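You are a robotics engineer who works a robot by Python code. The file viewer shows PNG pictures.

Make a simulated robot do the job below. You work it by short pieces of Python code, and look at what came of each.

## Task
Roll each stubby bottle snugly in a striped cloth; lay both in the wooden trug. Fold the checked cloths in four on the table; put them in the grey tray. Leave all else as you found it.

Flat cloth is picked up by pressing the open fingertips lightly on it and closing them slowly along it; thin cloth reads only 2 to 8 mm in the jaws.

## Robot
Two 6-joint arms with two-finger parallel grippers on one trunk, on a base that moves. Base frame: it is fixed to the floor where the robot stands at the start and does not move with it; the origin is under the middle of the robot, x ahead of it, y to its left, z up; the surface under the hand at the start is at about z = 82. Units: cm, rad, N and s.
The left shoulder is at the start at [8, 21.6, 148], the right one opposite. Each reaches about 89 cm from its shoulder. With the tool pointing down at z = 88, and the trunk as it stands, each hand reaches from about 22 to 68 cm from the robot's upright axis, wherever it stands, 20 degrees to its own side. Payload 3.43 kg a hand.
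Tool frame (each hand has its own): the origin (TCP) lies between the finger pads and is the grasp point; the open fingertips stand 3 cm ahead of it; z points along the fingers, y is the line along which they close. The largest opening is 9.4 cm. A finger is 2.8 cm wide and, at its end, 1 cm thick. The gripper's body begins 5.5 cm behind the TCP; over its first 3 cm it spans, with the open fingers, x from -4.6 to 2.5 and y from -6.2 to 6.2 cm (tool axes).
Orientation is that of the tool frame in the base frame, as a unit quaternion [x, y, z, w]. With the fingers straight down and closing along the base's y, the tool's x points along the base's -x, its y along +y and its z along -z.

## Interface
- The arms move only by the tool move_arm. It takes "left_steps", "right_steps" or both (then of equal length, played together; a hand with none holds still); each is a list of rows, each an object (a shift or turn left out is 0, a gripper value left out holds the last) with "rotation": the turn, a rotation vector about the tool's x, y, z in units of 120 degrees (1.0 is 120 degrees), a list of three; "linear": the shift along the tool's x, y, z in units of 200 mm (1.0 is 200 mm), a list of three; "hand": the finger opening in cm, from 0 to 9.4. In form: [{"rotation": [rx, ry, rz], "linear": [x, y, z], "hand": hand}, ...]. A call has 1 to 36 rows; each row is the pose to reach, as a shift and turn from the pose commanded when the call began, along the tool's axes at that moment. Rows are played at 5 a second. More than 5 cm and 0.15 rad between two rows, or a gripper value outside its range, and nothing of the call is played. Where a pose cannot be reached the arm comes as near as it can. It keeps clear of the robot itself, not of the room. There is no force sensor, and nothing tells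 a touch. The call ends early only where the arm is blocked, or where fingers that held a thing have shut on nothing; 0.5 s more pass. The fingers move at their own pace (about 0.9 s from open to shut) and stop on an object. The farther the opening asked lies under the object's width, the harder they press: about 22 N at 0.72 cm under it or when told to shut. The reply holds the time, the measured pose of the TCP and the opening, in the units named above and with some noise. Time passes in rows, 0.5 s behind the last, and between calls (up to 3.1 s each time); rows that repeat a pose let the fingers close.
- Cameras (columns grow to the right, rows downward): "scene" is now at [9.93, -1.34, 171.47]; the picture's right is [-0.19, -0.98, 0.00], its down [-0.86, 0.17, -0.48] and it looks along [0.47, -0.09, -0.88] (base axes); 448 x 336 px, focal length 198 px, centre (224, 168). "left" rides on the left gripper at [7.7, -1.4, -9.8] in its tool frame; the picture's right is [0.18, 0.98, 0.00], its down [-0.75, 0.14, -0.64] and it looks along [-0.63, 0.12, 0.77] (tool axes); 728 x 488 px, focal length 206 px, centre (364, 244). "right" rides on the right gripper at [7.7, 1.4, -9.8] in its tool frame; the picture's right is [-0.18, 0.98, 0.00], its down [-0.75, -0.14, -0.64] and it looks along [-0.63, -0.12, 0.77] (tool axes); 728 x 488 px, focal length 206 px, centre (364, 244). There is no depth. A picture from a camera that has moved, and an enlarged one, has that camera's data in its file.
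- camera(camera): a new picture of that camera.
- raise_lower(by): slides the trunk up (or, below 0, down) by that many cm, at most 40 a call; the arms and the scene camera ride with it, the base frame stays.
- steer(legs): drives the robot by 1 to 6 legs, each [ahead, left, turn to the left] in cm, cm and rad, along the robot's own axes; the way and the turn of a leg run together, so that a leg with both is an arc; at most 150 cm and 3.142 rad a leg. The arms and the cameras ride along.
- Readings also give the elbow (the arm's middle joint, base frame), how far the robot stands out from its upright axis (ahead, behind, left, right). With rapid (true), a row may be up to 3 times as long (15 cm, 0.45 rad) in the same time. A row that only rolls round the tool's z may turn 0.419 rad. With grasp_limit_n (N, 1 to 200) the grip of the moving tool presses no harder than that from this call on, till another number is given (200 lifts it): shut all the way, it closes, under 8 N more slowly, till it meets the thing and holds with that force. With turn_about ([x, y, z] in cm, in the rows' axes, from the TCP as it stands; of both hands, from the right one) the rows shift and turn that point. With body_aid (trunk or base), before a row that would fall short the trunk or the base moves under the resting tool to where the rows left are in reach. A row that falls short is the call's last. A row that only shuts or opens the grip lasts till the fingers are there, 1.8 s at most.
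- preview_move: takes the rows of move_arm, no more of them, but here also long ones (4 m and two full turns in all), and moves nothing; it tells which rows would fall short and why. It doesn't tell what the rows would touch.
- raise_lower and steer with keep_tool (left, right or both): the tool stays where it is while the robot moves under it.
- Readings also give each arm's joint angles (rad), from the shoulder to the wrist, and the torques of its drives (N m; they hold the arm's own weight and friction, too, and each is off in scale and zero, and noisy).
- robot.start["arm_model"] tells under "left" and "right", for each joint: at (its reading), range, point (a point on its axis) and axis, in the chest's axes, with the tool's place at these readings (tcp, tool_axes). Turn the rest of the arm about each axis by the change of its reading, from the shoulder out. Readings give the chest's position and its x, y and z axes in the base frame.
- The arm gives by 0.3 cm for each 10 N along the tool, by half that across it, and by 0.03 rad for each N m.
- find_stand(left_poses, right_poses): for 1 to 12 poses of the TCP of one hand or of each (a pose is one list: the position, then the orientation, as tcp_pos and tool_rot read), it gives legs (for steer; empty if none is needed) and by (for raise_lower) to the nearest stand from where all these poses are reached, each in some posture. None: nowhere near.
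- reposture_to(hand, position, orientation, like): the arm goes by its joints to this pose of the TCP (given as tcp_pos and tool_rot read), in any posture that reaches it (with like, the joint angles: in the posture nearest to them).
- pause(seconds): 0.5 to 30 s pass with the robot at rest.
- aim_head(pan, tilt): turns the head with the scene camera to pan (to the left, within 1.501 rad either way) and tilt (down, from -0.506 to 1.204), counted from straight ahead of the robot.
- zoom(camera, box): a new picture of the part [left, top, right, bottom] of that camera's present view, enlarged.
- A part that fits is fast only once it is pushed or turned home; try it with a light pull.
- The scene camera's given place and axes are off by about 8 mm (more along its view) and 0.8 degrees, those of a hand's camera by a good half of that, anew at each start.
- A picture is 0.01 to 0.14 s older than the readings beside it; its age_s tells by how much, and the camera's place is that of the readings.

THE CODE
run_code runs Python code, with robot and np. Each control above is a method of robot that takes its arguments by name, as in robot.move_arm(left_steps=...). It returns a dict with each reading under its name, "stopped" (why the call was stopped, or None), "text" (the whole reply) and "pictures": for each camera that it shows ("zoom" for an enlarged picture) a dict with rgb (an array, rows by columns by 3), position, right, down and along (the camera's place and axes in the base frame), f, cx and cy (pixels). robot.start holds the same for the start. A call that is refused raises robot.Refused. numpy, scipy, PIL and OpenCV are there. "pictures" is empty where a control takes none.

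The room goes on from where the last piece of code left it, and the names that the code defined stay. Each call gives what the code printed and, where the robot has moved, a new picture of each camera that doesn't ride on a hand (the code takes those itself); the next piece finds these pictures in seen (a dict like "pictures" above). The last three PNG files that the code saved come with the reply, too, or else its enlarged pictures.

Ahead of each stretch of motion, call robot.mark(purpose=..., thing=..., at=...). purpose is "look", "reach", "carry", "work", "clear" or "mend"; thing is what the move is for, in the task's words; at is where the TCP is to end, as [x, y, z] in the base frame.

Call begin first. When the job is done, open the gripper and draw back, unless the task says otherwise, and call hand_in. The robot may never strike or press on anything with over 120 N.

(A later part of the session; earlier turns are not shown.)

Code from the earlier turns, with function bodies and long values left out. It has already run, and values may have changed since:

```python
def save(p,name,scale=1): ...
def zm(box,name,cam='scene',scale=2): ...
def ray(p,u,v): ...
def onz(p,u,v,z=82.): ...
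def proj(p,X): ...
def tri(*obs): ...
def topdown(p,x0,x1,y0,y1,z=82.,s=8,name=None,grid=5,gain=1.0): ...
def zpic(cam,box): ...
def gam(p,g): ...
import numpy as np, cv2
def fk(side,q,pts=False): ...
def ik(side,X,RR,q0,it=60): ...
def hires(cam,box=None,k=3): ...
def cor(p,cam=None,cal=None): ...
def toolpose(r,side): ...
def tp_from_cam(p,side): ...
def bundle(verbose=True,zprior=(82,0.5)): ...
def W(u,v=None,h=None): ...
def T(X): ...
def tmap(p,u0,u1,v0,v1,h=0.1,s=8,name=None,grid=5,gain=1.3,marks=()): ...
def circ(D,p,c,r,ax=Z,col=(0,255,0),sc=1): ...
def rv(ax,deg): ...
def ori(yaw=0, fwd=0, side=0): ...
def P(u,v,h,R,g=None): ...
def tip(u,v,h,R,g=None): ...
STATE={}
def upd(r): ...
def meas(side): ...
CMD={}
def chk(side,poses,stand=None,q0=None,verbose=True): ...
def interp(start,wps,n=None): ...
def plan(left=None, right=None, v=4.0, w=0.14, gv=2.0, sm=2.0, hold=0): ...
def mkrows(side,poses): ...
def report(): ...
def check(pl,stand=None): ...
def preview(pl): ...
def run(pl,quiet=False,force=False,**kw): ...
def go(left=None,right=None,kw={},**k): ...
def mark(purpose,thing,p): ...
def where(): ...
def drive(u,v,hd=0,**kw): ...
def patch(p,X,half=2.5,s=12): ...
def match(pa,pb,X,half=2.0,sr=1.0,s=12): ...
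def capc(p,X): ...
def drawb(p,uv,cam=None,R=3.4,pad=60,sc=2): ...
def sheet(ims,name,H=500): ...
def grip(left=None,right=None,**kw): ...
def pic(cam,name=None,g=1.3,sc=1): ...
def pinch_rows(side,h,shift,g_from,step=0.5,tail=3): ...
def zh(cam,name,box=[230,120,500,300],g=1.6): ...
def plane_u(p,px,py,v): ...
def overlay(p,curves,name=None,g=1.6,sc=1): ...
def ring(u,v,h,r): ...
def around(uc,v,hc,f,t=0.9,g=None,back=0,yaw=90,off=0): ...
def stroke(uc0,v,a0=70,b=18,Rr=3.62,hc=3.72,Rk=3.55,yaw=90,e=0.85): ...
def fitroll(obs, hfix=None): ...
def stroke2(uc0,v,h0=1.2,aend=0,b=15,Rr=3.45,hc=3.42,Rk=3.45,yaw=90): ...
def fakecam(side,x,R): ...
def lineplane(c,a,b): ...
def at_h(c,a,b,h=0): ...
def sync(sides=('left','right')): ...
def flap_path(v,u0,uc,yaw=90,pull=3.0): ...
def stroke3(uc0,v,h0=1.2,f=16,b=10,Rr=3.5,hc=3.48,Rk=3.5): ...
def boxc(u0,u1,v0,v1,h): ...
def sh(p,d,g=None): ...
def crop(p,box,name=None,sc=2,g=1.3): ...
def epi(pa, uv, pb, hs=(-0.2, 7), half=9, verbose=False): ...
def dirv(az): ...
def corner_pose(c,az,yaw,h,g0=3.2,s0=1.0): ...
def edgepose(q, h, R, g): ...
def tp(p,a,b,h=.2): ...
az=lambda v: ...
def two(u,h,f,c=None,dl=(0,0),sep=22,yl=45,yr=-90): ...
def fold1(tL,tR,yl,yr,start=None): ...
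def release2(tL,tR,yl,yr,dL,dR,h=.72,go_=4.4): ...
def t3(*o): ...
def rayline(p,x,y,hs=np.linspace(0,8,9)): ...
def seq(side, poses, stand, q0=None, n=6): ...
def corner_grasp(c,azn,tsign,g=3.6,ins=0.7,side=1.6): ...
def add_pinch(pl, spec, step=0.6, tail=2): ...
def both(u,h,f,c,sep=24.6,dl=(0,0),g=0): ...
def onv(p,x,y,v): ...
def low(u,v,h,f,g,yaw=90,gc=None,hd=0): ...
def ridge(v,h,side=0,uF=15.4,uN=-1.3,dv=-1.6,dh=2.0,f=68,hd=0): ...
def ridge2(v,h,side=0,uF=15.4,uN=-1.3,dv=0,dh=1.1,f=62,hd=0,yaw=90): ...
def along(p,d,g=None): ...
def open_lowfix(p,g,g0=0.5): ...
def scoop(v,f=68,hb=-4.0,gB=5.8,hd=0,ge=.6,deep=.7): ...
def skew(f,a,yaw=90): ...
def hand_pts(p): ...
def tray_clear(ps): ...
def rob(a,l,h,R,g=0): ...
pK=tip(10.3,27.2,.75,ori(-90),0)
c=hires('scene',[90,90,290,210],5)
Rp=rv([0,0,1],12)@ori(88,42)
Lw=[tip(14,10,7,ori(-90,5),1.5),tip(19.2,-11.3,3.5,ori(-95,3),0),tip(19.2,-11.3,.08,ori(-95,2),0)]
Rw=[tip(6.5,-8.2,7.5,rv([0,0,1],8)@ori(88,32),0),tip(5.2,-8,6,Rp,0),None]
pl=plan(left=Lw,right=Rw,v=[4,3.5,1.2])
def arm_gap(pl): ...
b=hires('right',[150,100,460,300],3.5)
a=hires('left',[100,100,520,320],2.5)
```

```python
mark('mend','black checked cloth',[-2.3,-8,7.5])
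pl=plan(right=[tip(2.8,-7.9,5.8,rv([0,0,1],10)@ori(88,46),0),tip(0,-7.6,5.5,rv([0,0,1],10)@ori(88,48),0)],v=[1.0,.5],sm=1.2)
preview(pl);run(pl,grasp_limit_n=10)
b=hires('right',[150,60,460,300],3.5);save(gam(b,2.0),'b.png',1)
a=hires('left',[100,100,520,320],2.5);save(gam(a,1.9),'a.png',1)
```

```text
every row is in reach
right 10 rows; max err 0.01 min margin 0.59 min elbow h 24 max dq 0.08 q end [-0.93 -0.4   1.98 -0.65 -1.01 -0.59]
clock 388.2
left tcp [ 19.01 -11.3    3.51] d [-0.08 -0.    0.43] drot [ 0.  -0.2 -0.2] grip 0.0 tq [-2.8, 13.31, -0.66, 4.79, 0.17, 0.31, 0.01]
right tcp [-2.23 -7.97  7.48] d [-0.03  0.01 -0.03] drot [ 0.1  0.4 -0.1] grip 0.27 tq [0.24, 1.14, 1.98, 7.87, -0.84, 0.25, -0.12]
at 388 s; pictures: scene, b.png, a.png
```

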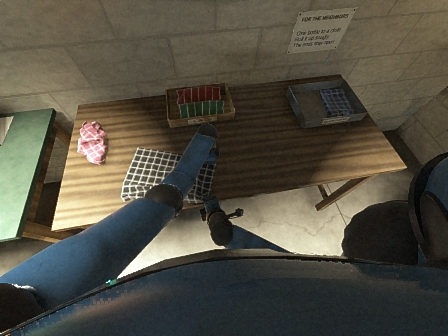

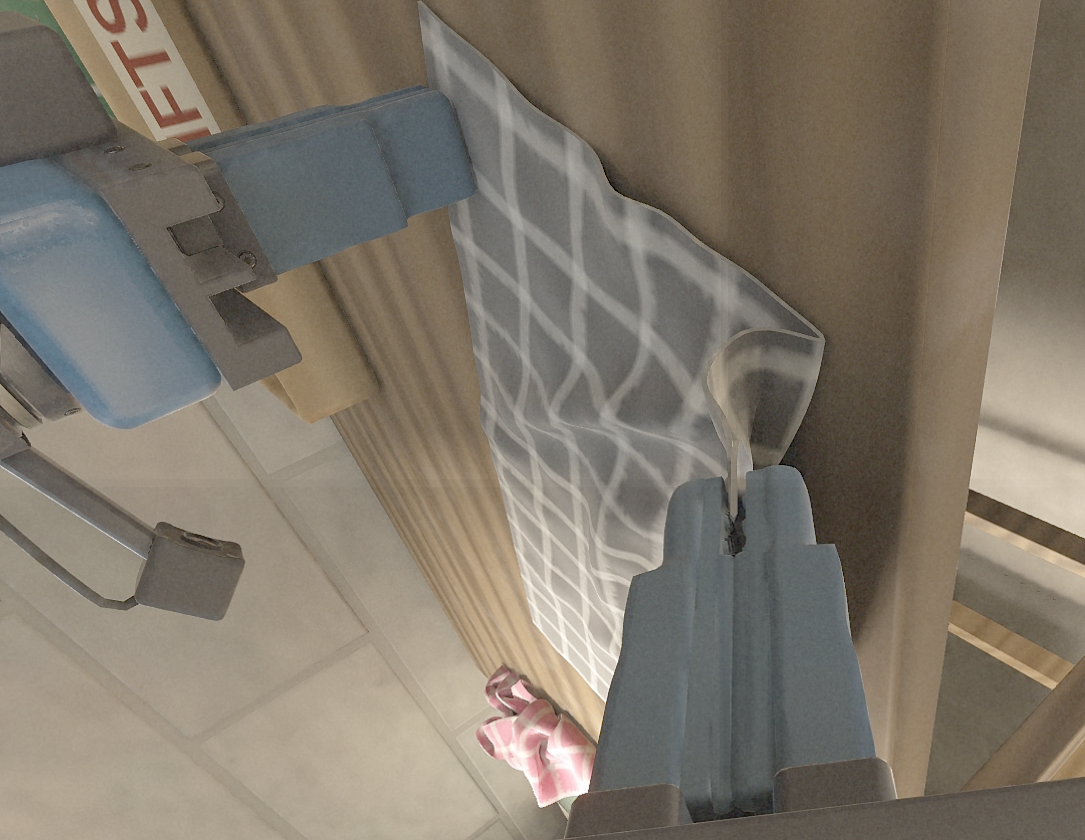

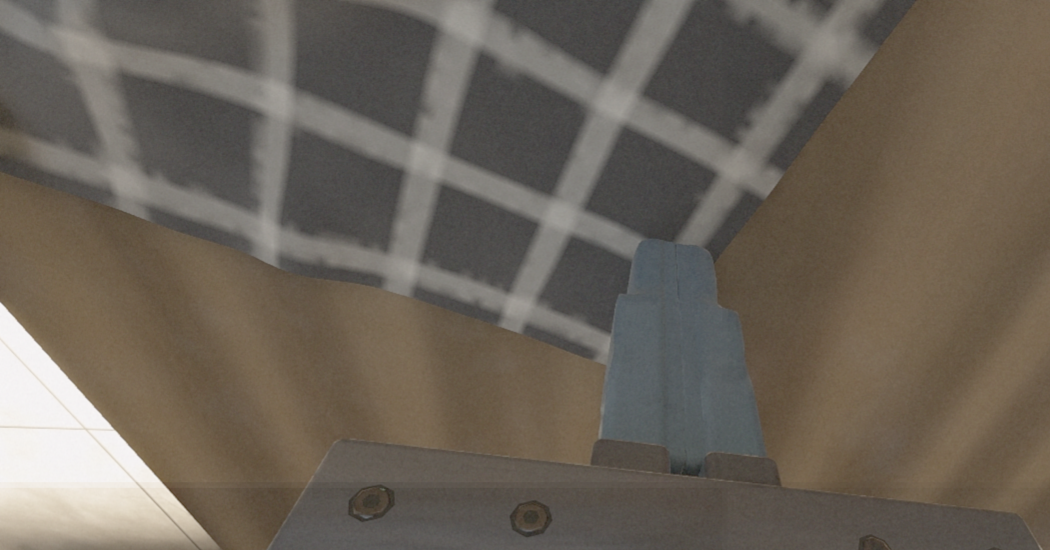

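```python
mark('mend','black checked cloth',[-4,-8,13])
Rq=rv([0,0,1],10)@ori(88,48)
pl=plan(right=[tip(-2,-7.3,11.3,Rq,0)],v=1.1,sm=1.5)
preview(pl);run(pl,grasp_limit_n=16)
b=hires('right',[150,20,460,300],3);save(gam(b,2.0),'b.png',1)
mark('reach','black checked cloth',[9,26,9])
pl=plan(left=[tip(19,-10.5,4.5,ori(-95,3),0.6),tip(14,12,8,ori(-90,3),3.6),tip(8.5,26,6,ori(-85),3.6)],right=[None,tip(0,-8.5,8.5,ori(88,36),0),tip(1.5,-9,6.5,ori(88,28),0)],v=[2,4.2,3.5])
preview(pl);print(arm_gap(pl));run(pl)
c=hires('scene',[90,90,290,230],5);save(gam(c,1.8),'c.png',1.1)
a=hires('left',[250,110,560,300],3.5);tmap(a,0,20,16,34,.4,40,'a.png',grid=2,gain=1.8);
```

```text
every row is in reach
right 8 rows; max err 0.00 min margin 0.39 min elbow h 25 max dq 0.03 q end [-1.02 -0.43  2.18 -0.64 -1.2  -0.62]
clock 390.4
left tcp [ 19.01 -11.3    3.51] d [-0.08 -0.    0.43] drot [ 0.  -0.2 -0.2] grip 0.0 tq [-3.07, 12.85, -0.19, 4.92, 0.23, 0.35, 0.06]
right tcp [-4.24 -7.65 13.3 ] d [-0.05  0.04 -0.01] drot [-0.  -0.2  0. ] grip 0.27 tq [0.42, -0.05, 1.92, 7.99, -0.79, 0.17, -0.13]
every row is in reach
[16.7, 16.5, 16.3, 16.4, 17.0, 18.0, 19.2, 20.6, 22.0, 23.4, 24.8, 26.3, 27.7, 28.7, 29.1]
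left 15 rows; max err 0.01 min margin 0.15 min elbow h 24 max dq 0.14 q end [ 0.26  0.13  1.73 -0.   -1.86 -1.75]
right 15 rows; max err 0.01 min margin 0.39 min elbow h 23 max dq 0.03 q end [-0.74 -0.22  2.03 -0.33 -1.44 -0.81]
clock 394.5
left tcp [ 8.52 26.1   8.95] d [ 0.02  0.1  -0.05] drot [-0.1 -0.2 -0.2] grip 3.64 tq [-2.49, 9.7, -0.28, 7.22, 0.02, 0.01, 0.08]
right tcp [ 0.04 -8.98  9.14] d [-0.06  0.02 -0.01] drot [ 0.1 -0.1  0.2] grip 0.27 tq [0.05, 4.9, 2.0, 7.48, -0.5, 0.15, -0.08]
at 394 s; pictures: scene, b.png, c.png, a.png
```

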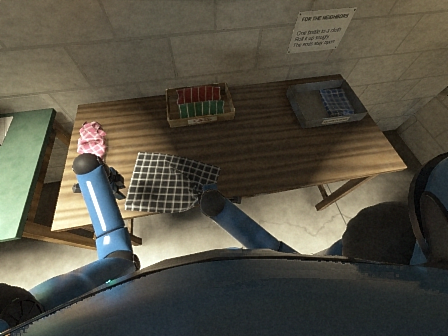

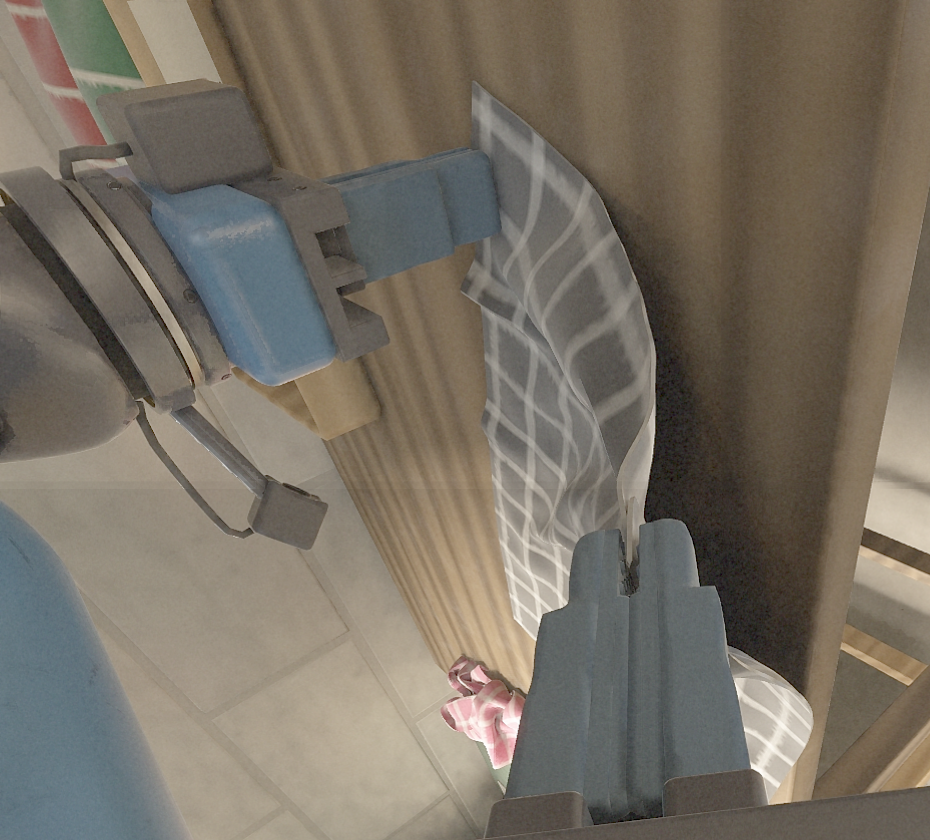

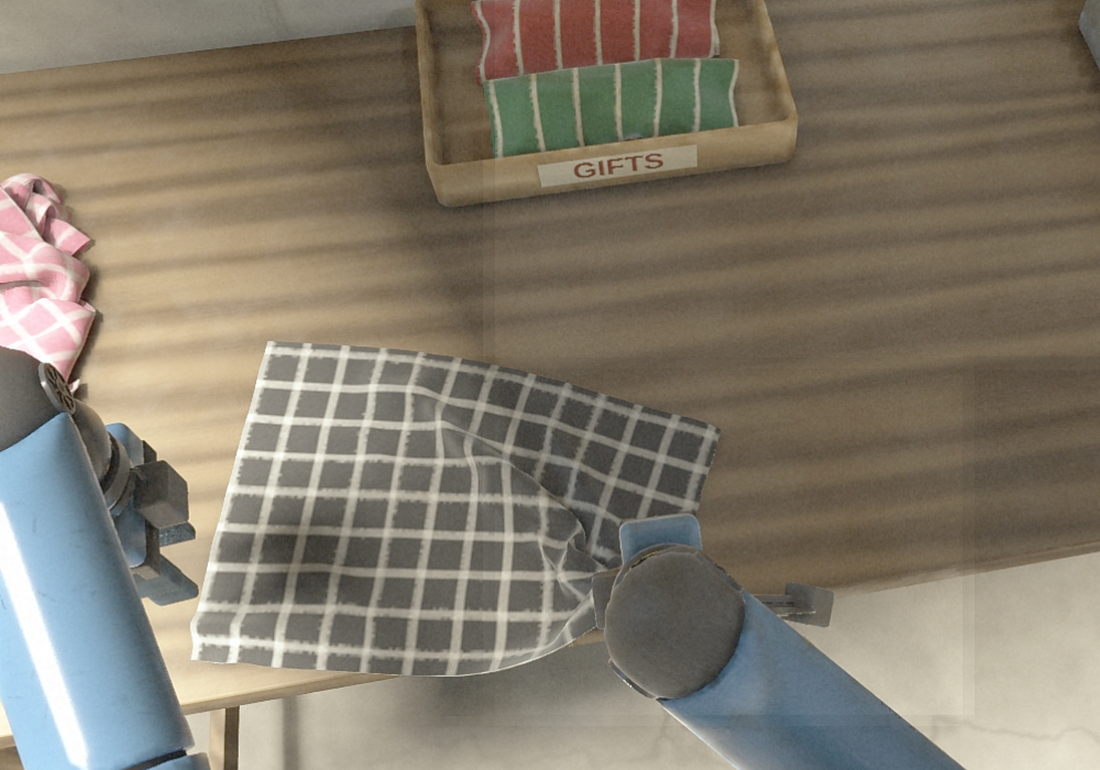

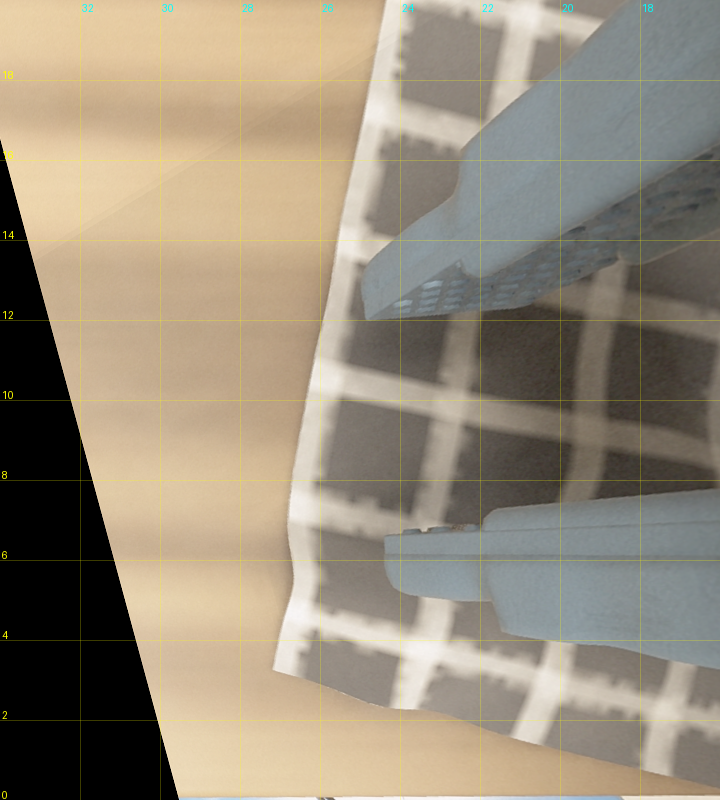

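```python
XL,nL=corner_grasp((3.25,27.15),-12,-1,side=1.5)
RL=ori(-102)
mark('reach','black checked cloth',[XL[0],XL[1],3.3])
pl=plan(left=[tip(XL[0],XL[1],2.2,RL,3.6),tip(XL[0],XL[1],.25,RL,3.6)],v=[2,.9],sm=1.2)
add_pinch(pl,{'left':(3.25,1.7*nL,3.6)})
run(pl,grasp_limit_n=14)
a=hires('left',[290,130,450,280],5);save(gam(a,1.6),'a.png',1)
```

```text
left 14 rows; max err 0.01 min margin 0.16 min elbow h 23 max dq 0.11 q end [ 0.24  0.07  1.62  0.   -1.69 -2.03]
clock 398.6
left tcp [ 7.05 24.92  3.47] d [0.   0.11 0.22] drot [ 0.1 -0.1 -0.2] grip 0.27 tq [-1.71, 6.46, -0.37, 5.75, 0.07, 0.16, 0.03]
right tcp [-0.03 -8.93  9.14] d [-0.12  0.07 -0.01] drot [ 0.1 -0.3  0.1] grip 0.27 tq [0.1, 5.02, 1.84, 7.49, -0.52, 0.14, -0.08]
at 399 s; pictures: scene, a.png
```

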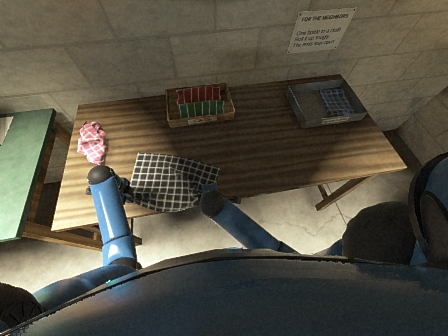

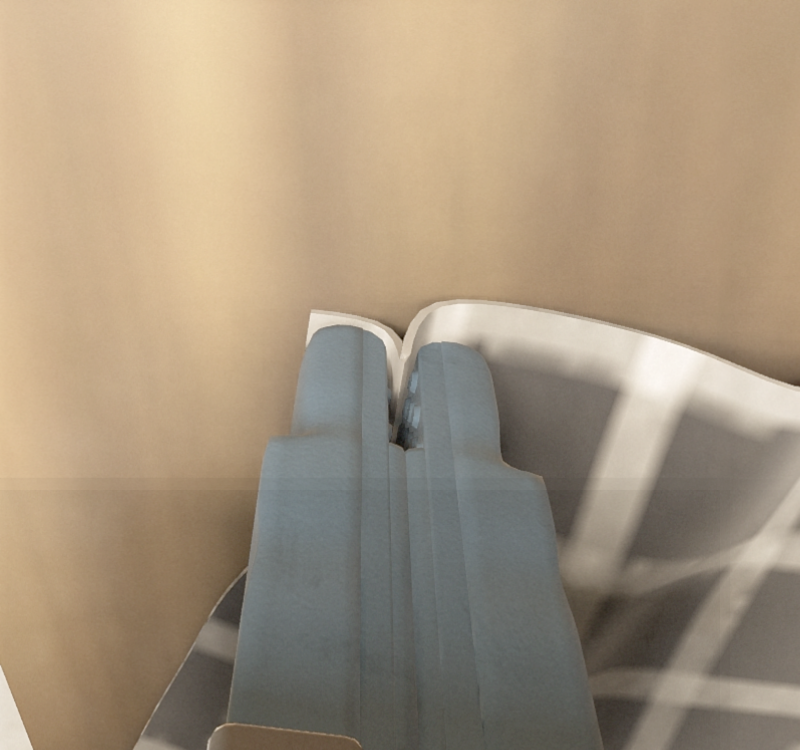

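```python
mark('carry','black checked cloth',[-3,-38.5,31])
pl=plan(left=[tip(7,23.5,7,ori(-96,12),0),tip(9,18,19,ori(-90,30),0),rob(49,18.5,29,ori(-90,42))],right=[tip(3.5,-11.5,9.5,ori(89,28),0),tip(8,-18.2,19,ori(90,34),0),rob(49,-18.5,29,ori(90,42))],v=[2.2,3,3])
preview(pl);run(pl)
drive(-51,-56.5,0)
a=pic('left','a.png',1.7,1.3);b=pic('right','b.png',1.7,1.3)
c=hires('scene',[110,110,320,240],4);save(gam(c,1.7),'c.png',1.2)
```

```text
every row is in reach
left 14 rows; max err 0.01 min margin 0.06 min elbow h 23 max dq 0.10 q end [-0.12 -0.01  2.5  -0.08 -1.77 -1.5 ]
right 14 rows; max err 0.01 min margin 0.06 min elbow h 23 max dq 0.07 q end [-0.12 -0.01  2.5  -0.08 -1.77 -1.5 ]
clock 401.9
left tcp [ 9.02 12.68 31.24] d [-0.02  0.15  0.01] drot [-0.2  0.1  0.1] grip 0.27 tq [-1.37, 5.62, -0.56, 5.53, 0.02, 0.76, -0.07]
right tcp [  9.16 -24.39  31.16] d [-0.02  0.08 -0.07] drot [-0.2 -0.   0.2] grip 0.27 tq [0.17, 7.36, 1.98, 6.21, -0.09, 0.49, -0.11]
stopped None now [-50.77 -57.22 141.18  -0.  ] [50.0, 38.0, 35.0, 34.0]
at 406 s; pictures: scene, a.png, b.png, c.png
```

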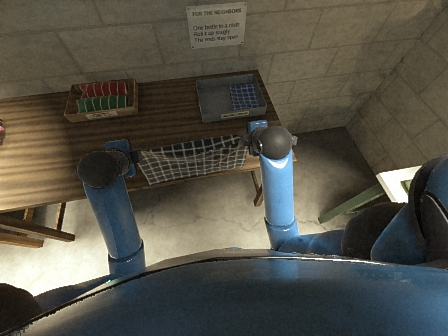

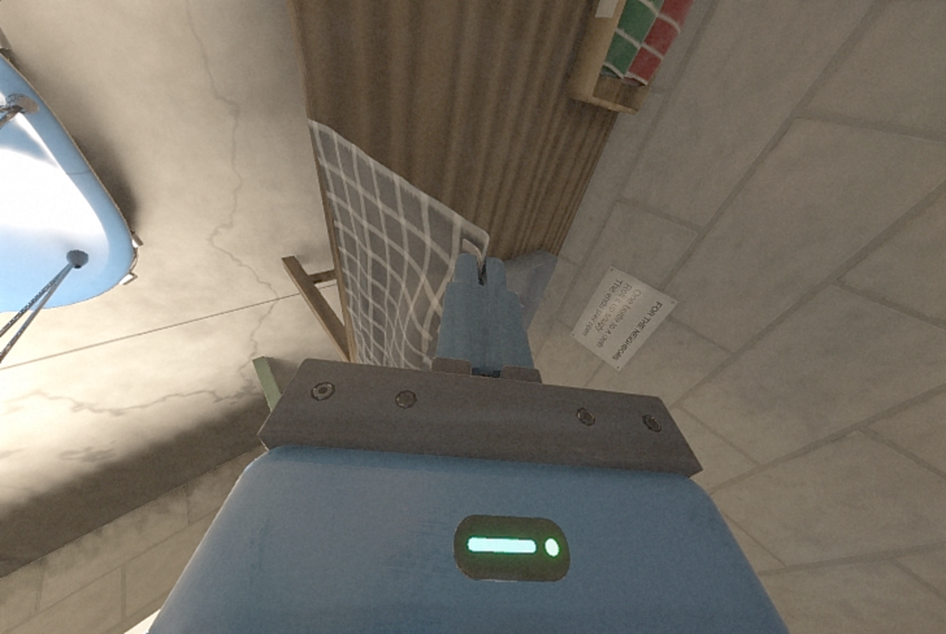

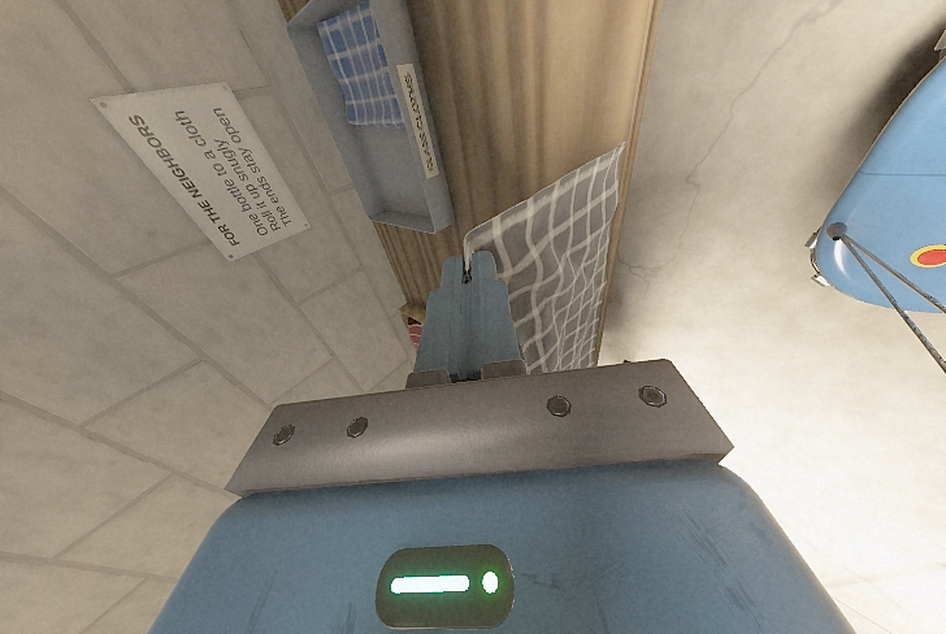

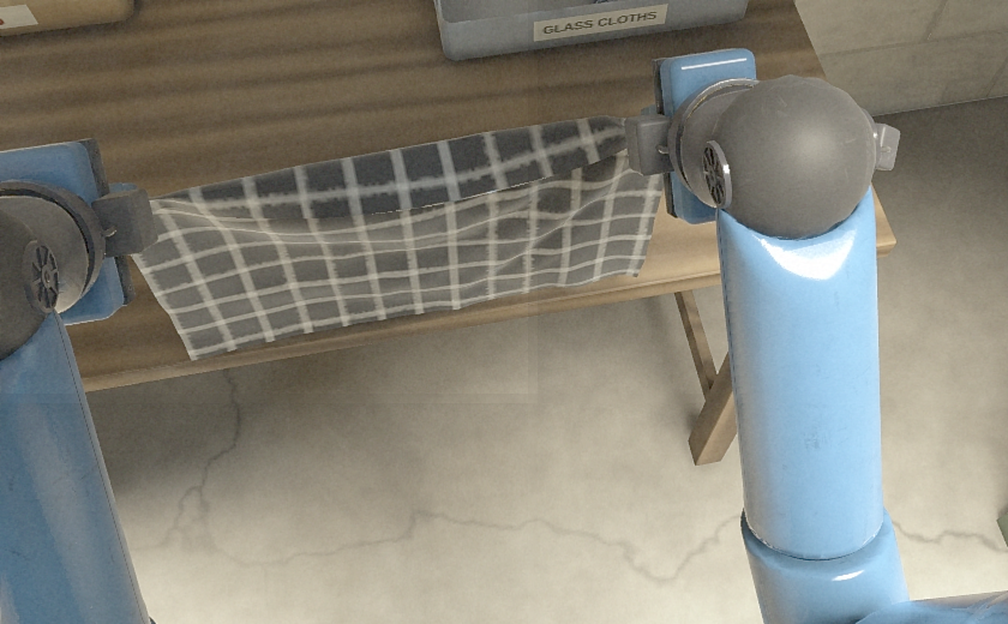

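```python
a=hires('left',[220,70,300,130],5);b=hires('right',[440,90,510,160],5);c=hires('scene',[135,155,255,192],6)
save(gam(a,1.7),'a.png',1.5);save(gam(b,1.7),'b.png',1.5);save(gam(c,1.7),'c.png',1.5)
print(CMD['left'][0],CMD['right'][0])
```

```text
[ -3.85 -38.63  31.29] [ -3.85 -75.65  31.2 ]
at 406 s; pictures: a.png, b.png, c.png
```

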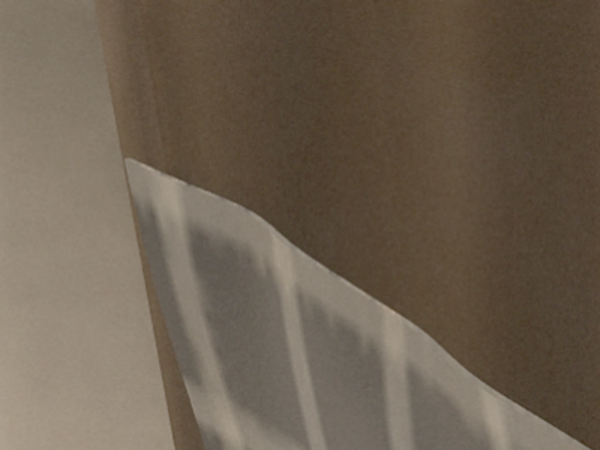

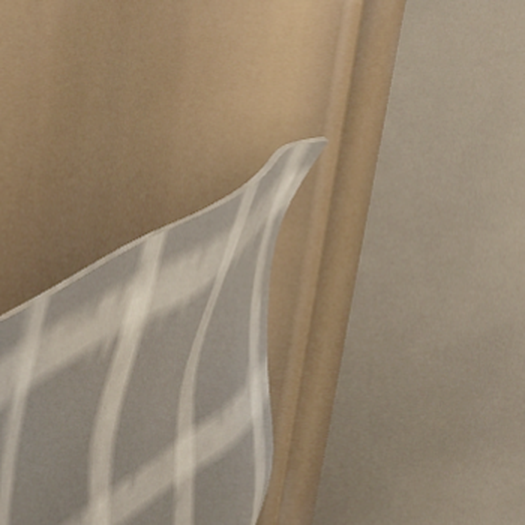

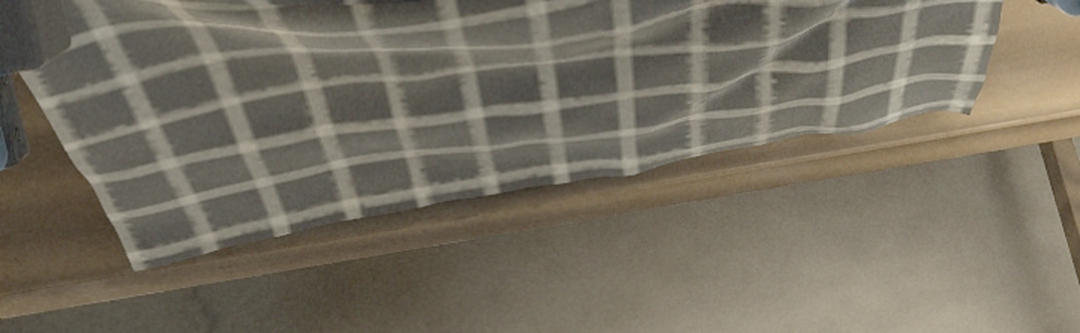

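```python
print(t3((a,126/1.5,158/1.5),(c,135/1.5,270/1.5)),t3((b,326/1.5,138/1.5),(c,970/1.5,114/1.5)))
vc=-57.15;sp=37.2
mark('work','black checked cloth',[14,vc+18.6,12])
w=[both(-5.3,27.5,34,vc,sp),both(-5.3,19.5,32,vc,sp),both(-1,17.5,35,vc,sp,dl=(0,-.8)),both(8,15,40,vc,sp,dl=(-.5,-.8)),both(16.3,10.2,44,vc,sp,dl=(-1.0,-.3))]
pl=plan(left=[x[0] for x in w],right=[x[1] for x in w],v=[1.4,2.8,2.6,2.8,2.2]);preview(pl);run(pl)
c=hires('scene',[115,125,285,215],6);save(gam(c,1.7),'c.png',1.1)
tmap(c,-8,18,-82,-32,0.1,22,'a.png',grid=2,gain=1.7);
```

```text
(array([ -1.7, -35.8,   3.8]), [0.02, 0.02]) (array([ -1.1, -76.6,   4.7]), [0.09, 0.09])
every row is in reach
left 17 rows; max err 0.00 min margin 0.04 min elbow h 23 max dq 0.09 q end [-0.07  0.18  1.58 -0.06 -0.99 -1.49]
right 17 rows; max err 0.01 min margin 0.04 min elbow h 23 max dq 0.09 q end [-0.07  0.2   1.56 -0.06 -0.99 -1.49]
clock 410.0
left tcp [ 13.19 -38.42  11.93] d [-0.03  0.13 -0.13] drot [ 0.   0.1 -0.2] grip 0.27 tq [-1.67, 11.33, -0.42, 8.65, -0.15, 0.61, 0.03]
right tcp [ 14.2  -75.69  12.31] d [-0.02  0.06 -0.05] drot [-0.3  0.1 -0.1] grip 0.27 tq [0.12, 14.85, 1.91, 8.33, -0.15, 0.39, -0.09]
at 410 s; pictures: scene, c.png, a.png
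```

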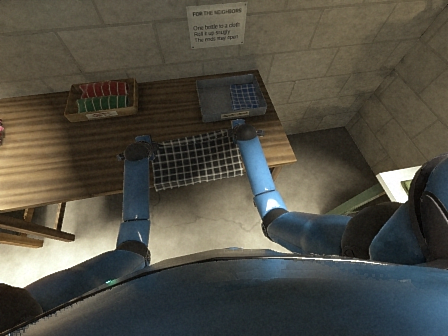

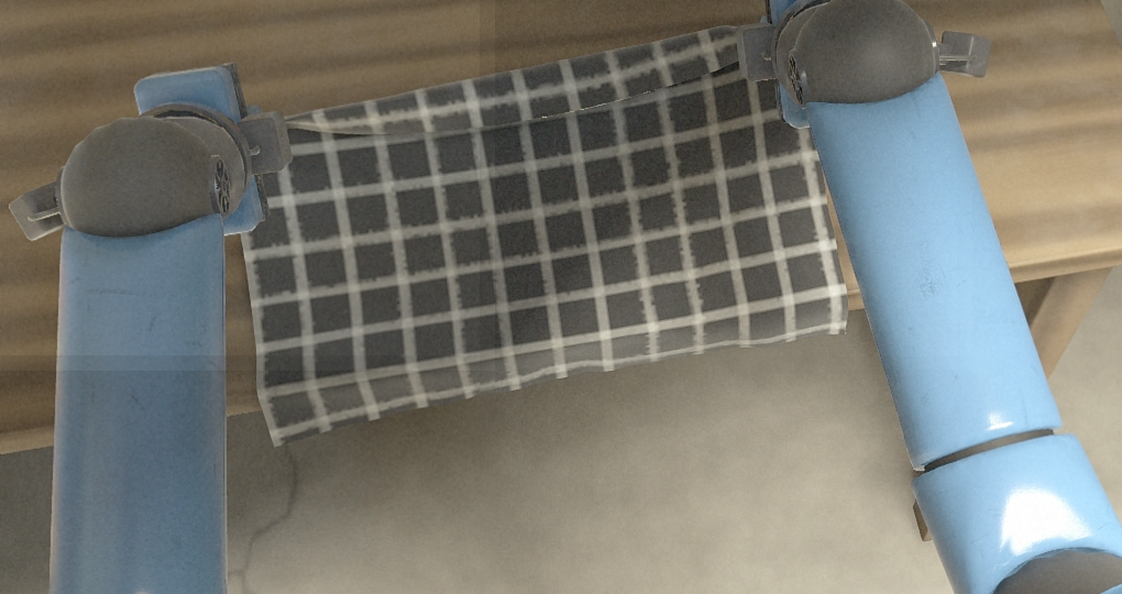

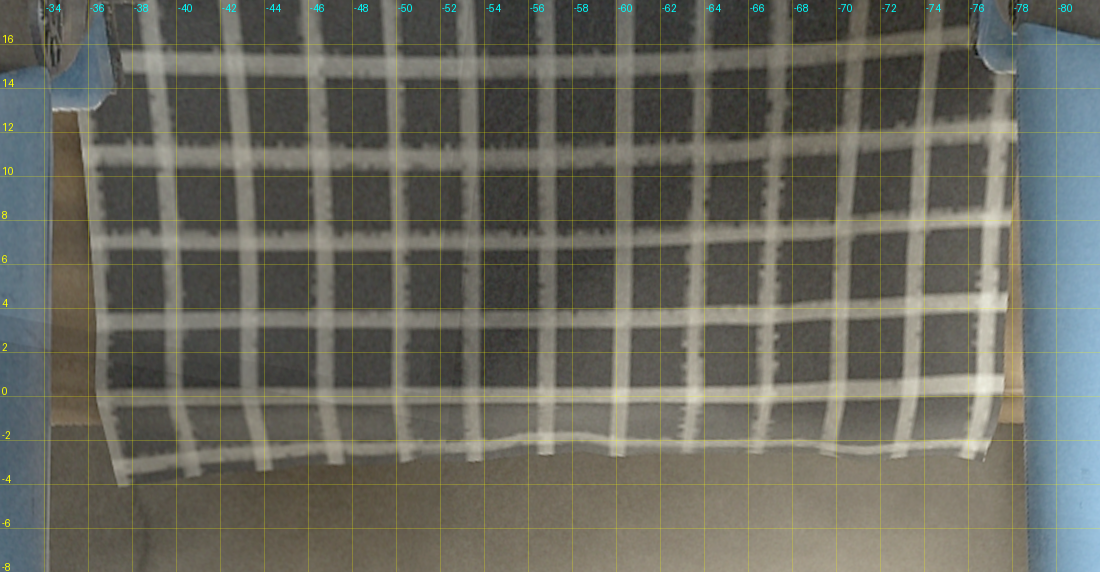

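```python
mark('work','black checked cloth',[1.5,-38.1,5.5])
vL,vR=-38.1,-75.8
def pr2(uL,hL,uR,hR,f): return tip(uL,vL,hL,ori(-90,f),0),tip(uR,vR,hR,ori(90,f),0)
w1=[pr2(16.6,10.0,17.05,10.2,44)]
w2=[pr2(12.8,9.2,12.8,9.6,32),pr2(8,8.2,7.7,8.5,18),pr2(3.6,5.3,3.1,5.5,3),pr2(1.6,2.5,1.0,2.5,-4)]
p1=plan(left=[x[0] for x in w1],right=[x[1] for x in w1],v=.8,sm=1.2)
old=dict(CMD);CMD['left']=p1['left'][-1];CMD['right']=p1['right'][-1]
p2=plan(left=[x[0] for x in w2],right=[x[1] for x in w2],v=[2.2,2.2,2,1.3]);CMD.update(old)
run({s:p1[s]+p2[s] for s in p1})
c=hires('scene',[115,135,285,225],6);save(gam(c,1.7),'c.png',1.1)
A1=hires('left',[300,120,600,300],3.3);B1=hires('right',[130,120,430,300],3.3)
save(gam(A1,1.9),'a.png',1);save(gam(B1,1.9),'b.png',1)
```

```text
left 14 rows; max err 0.01 min margin 0.25 min elbow h 25 max dq 0.15 q end [-0.05  0.3   1.39  0.   -1.76 -1.52]
right 14 rows; max err 0.00 min margin 0.24 min elbow h 25 max dq 0.15 q end [-0.06  0.28  1.42  0.   -1.76 -1.51]
clock 413.4
left tcp [  1.73 -37.98   5.41] d [-0.08  0.12 -0.08] drot [ 0. -0.  0.] grip 0.27 tq [-1.59, 12.66, -0.45, 7.32, 0.0, -0.1, -0.04]
right tcp [  1.16 -75.74   5.43] d [-0.04  0.06 -0.06] drot [ 0.   0.1 -0. ] grip 0.27 tq [0.25, 15.98, 1.83, 6.86, -0.04, -0.26, -0.1]
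at 413 s; pictures: scene, c.png, a.png, b.png
```

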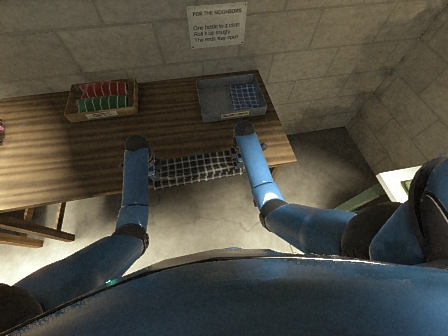

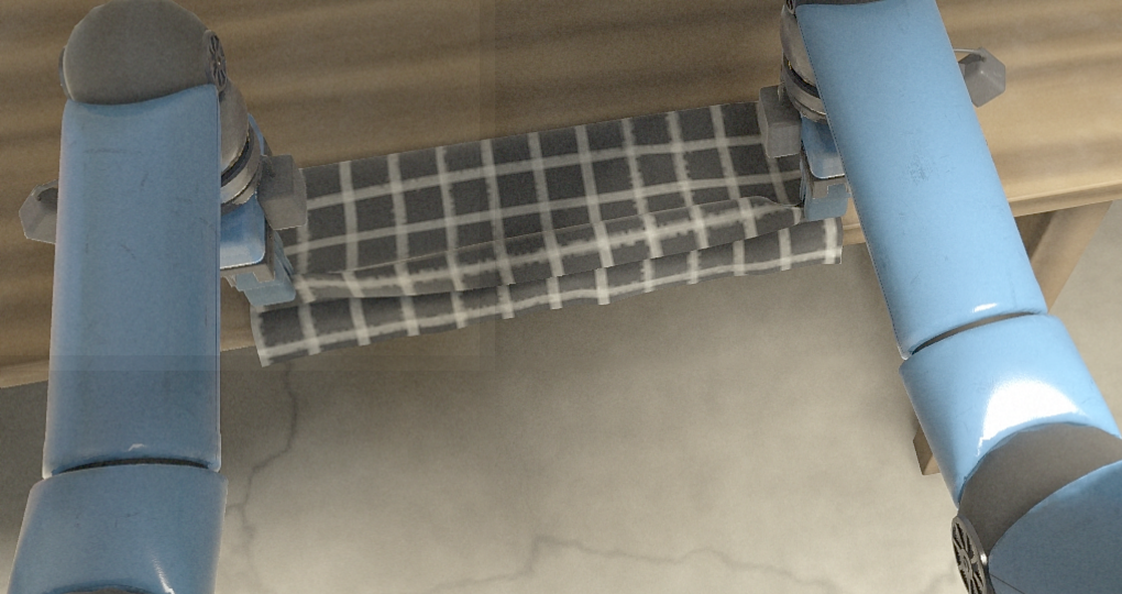

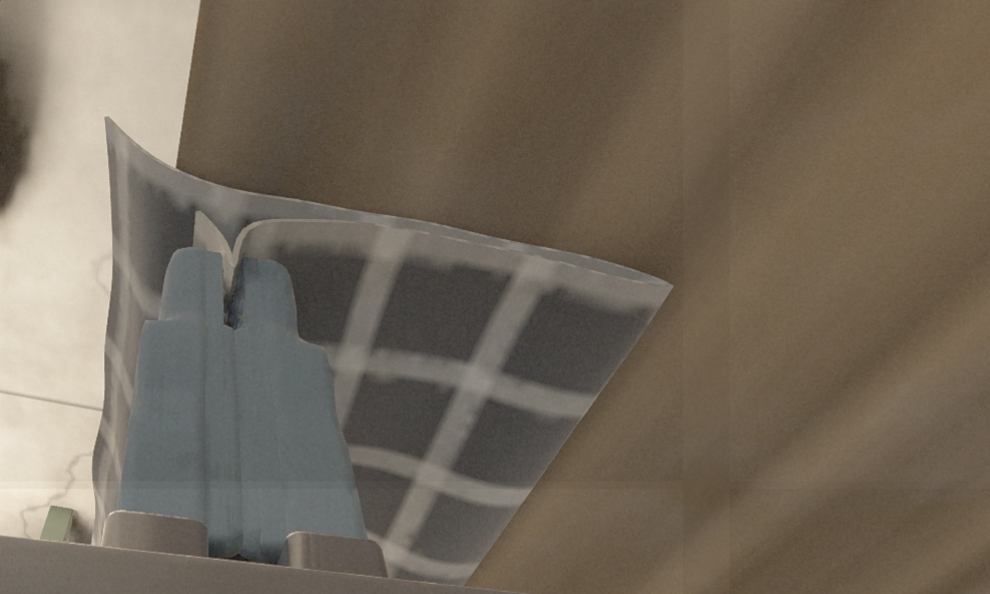

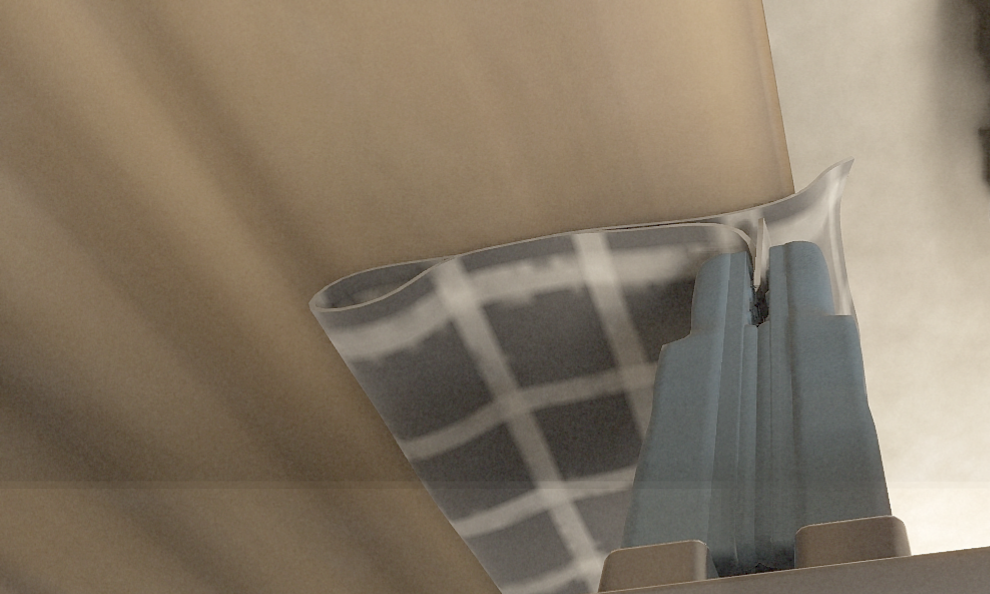

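```python
mark('work','black checked cloth',[1.3,-38.1,3.9])
L=[tip(1.3,vL+.1,0.85,ori(-90),0)];Rr=[tip(0.7,vR-.1,0.85,ori(90),0)]
L+=[sh(L[0],[-2.2,0,0],4.4),sh(L[0],[-2.4,0.3,3.5],4.6),tip(2,-42,7.5,ori(-62),5),tip(7,-51,6.5,ori(-22),5)]
Rr+=[sh(Rr[0],[-2.1,0,0],4.2),sh(Rr[0],[-2.4,-0.3,3.5],4.6),tip(-3.5,-71,7,ori(90,22),5.2),tip(-5,-63,4,ori(90,50),5.8)]
go(left=L,right=Rr,v=[1.2,1.0,2.2,3,3],gv=1.1,sm=1.3)
c=hires('scene',[115,135,285,225],6);save(gam(c,1.7),'c.png',1.1)
tmap(c,-8,18,-82,-32,0.5,22,'a.png',grid=2,gain=1.7)
B1=hires('right',[130,60,580,330],2.2);save(gam(B1,1.8),'b.png',1)
```

```text
left 17 rows; max err 0.01 min margin 0.16 min elbow h 24 max dq 0.17 q end [-0.3   0.48  1.23  0.   -1.71 -0.08]
right 17 rows; max err 0.01 min margin 0.23 min elbow h 23 max dq 0.18 q end [-0.67 -0.28  1.82 -0.65 -0.91 -0.66]
clock 417.5
left tcp [  6.97 -50.86   9.43] d [-0.03  0.14 -0.07] drot [0.  0.1 0. ] grip 4.93 tq [-2.36, 15.02, -0.64, 7.58, -0.01, -0.24, 0.06]
right tcp [ -7.32 -62.89   5.86] d [-0.02  0.11 -0.07] drot [-0.1 -0.1 -0.1] grip 5.81 tq [0.44, 3.88, 1.85, 8.05, -0.69, 0.19, -0.13]
at 417 s; pictures: scene, c.png, a.png, b.png
```

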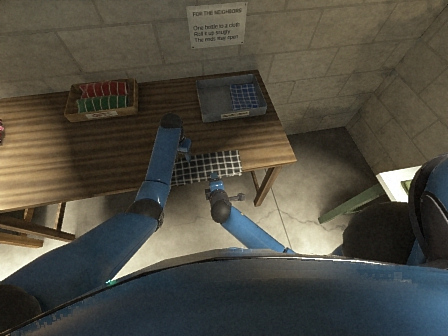

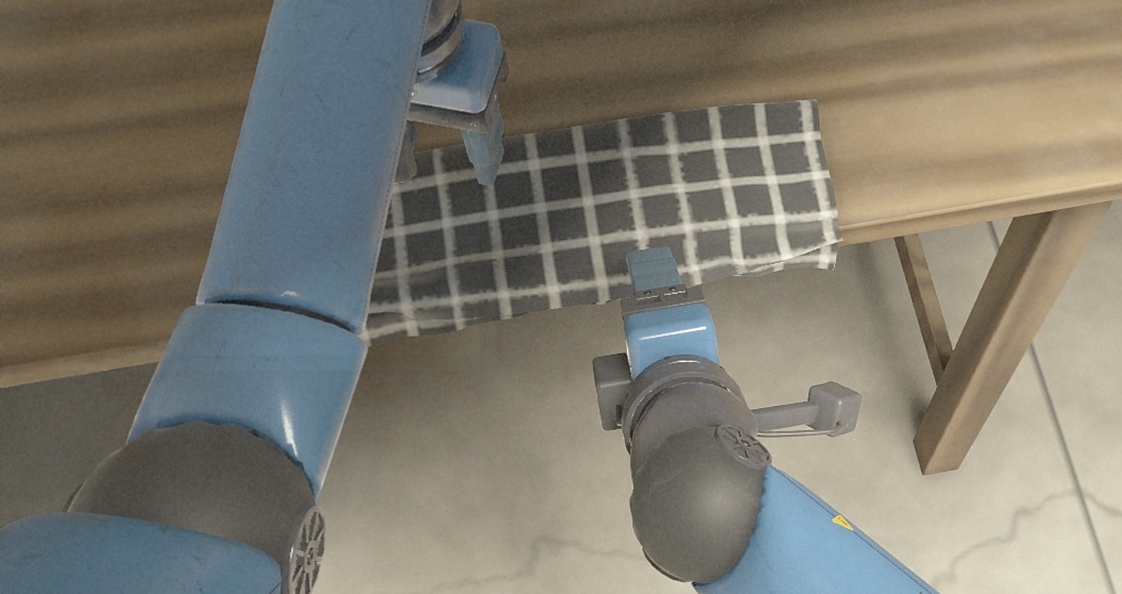

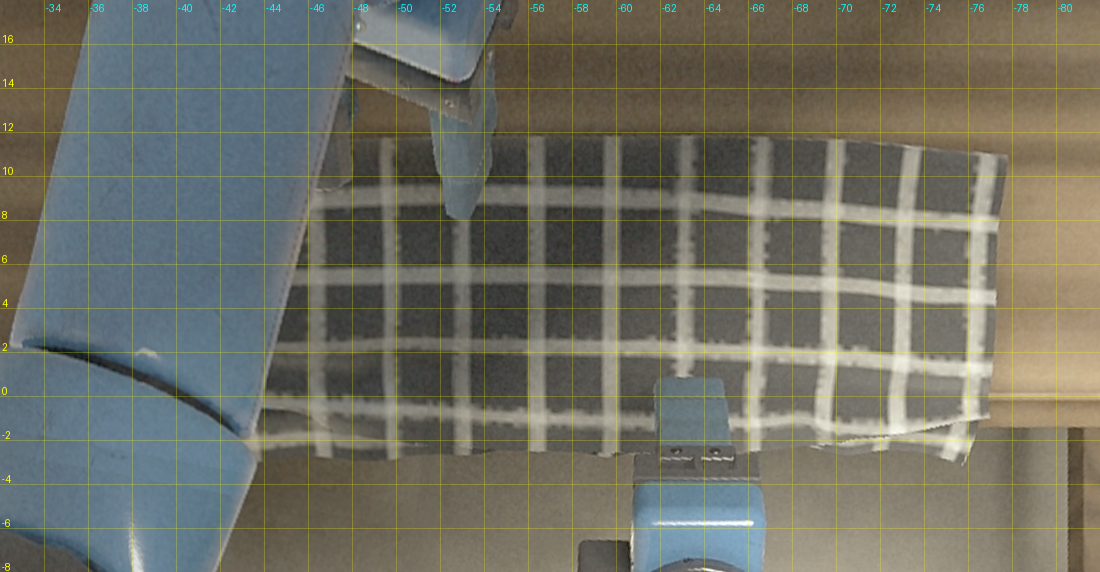

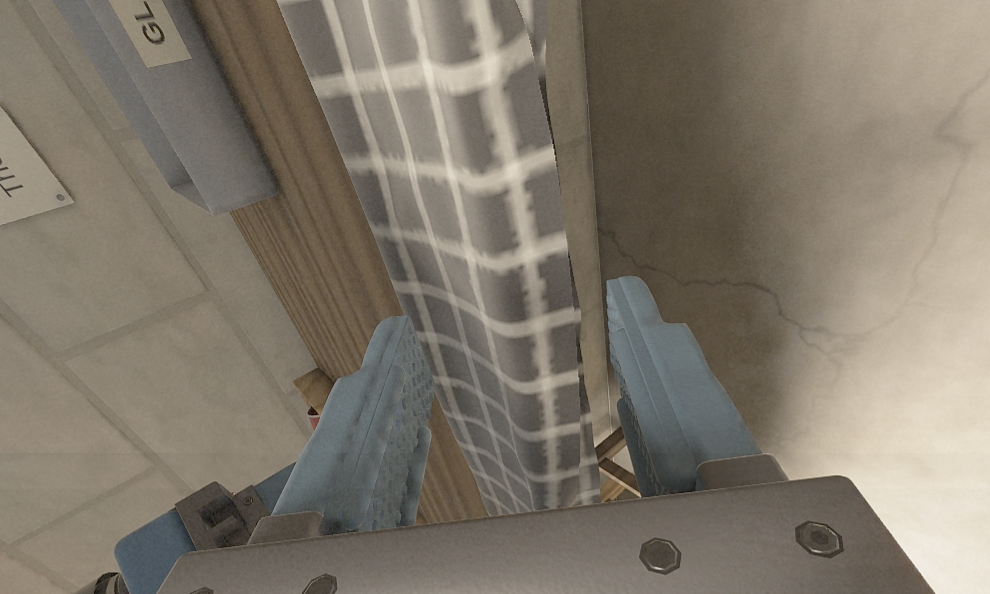

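```python
z=hires('scene',[228,160,252,182],6);save(gam(z,1.9),'a.png',5)
A1=hires('left',None,2);save(gam(A1,1.8),'b.png',.8)
Bz=hires('right',[200,0,480,330],3);save(gam(Bz,1.8),'c.png',1)
for (x,y),v in(((553,148),-69.4),((566,235),-66.2),((574,312),-63),((578,375),-59.7),((581,420),-56.4)): print(onv(B1,x,y,v).round(2))
```

```text
[-12.81 -69.4    8.45]
[ -7.59 -66.2    3.61]
[ -5.99 -63.     2.18]
[ -5.07 -59.7    1.5 ]
[ -4.19 -56.4    0.85]
at 417 s; pictures: a.png, b.png, c.png
```

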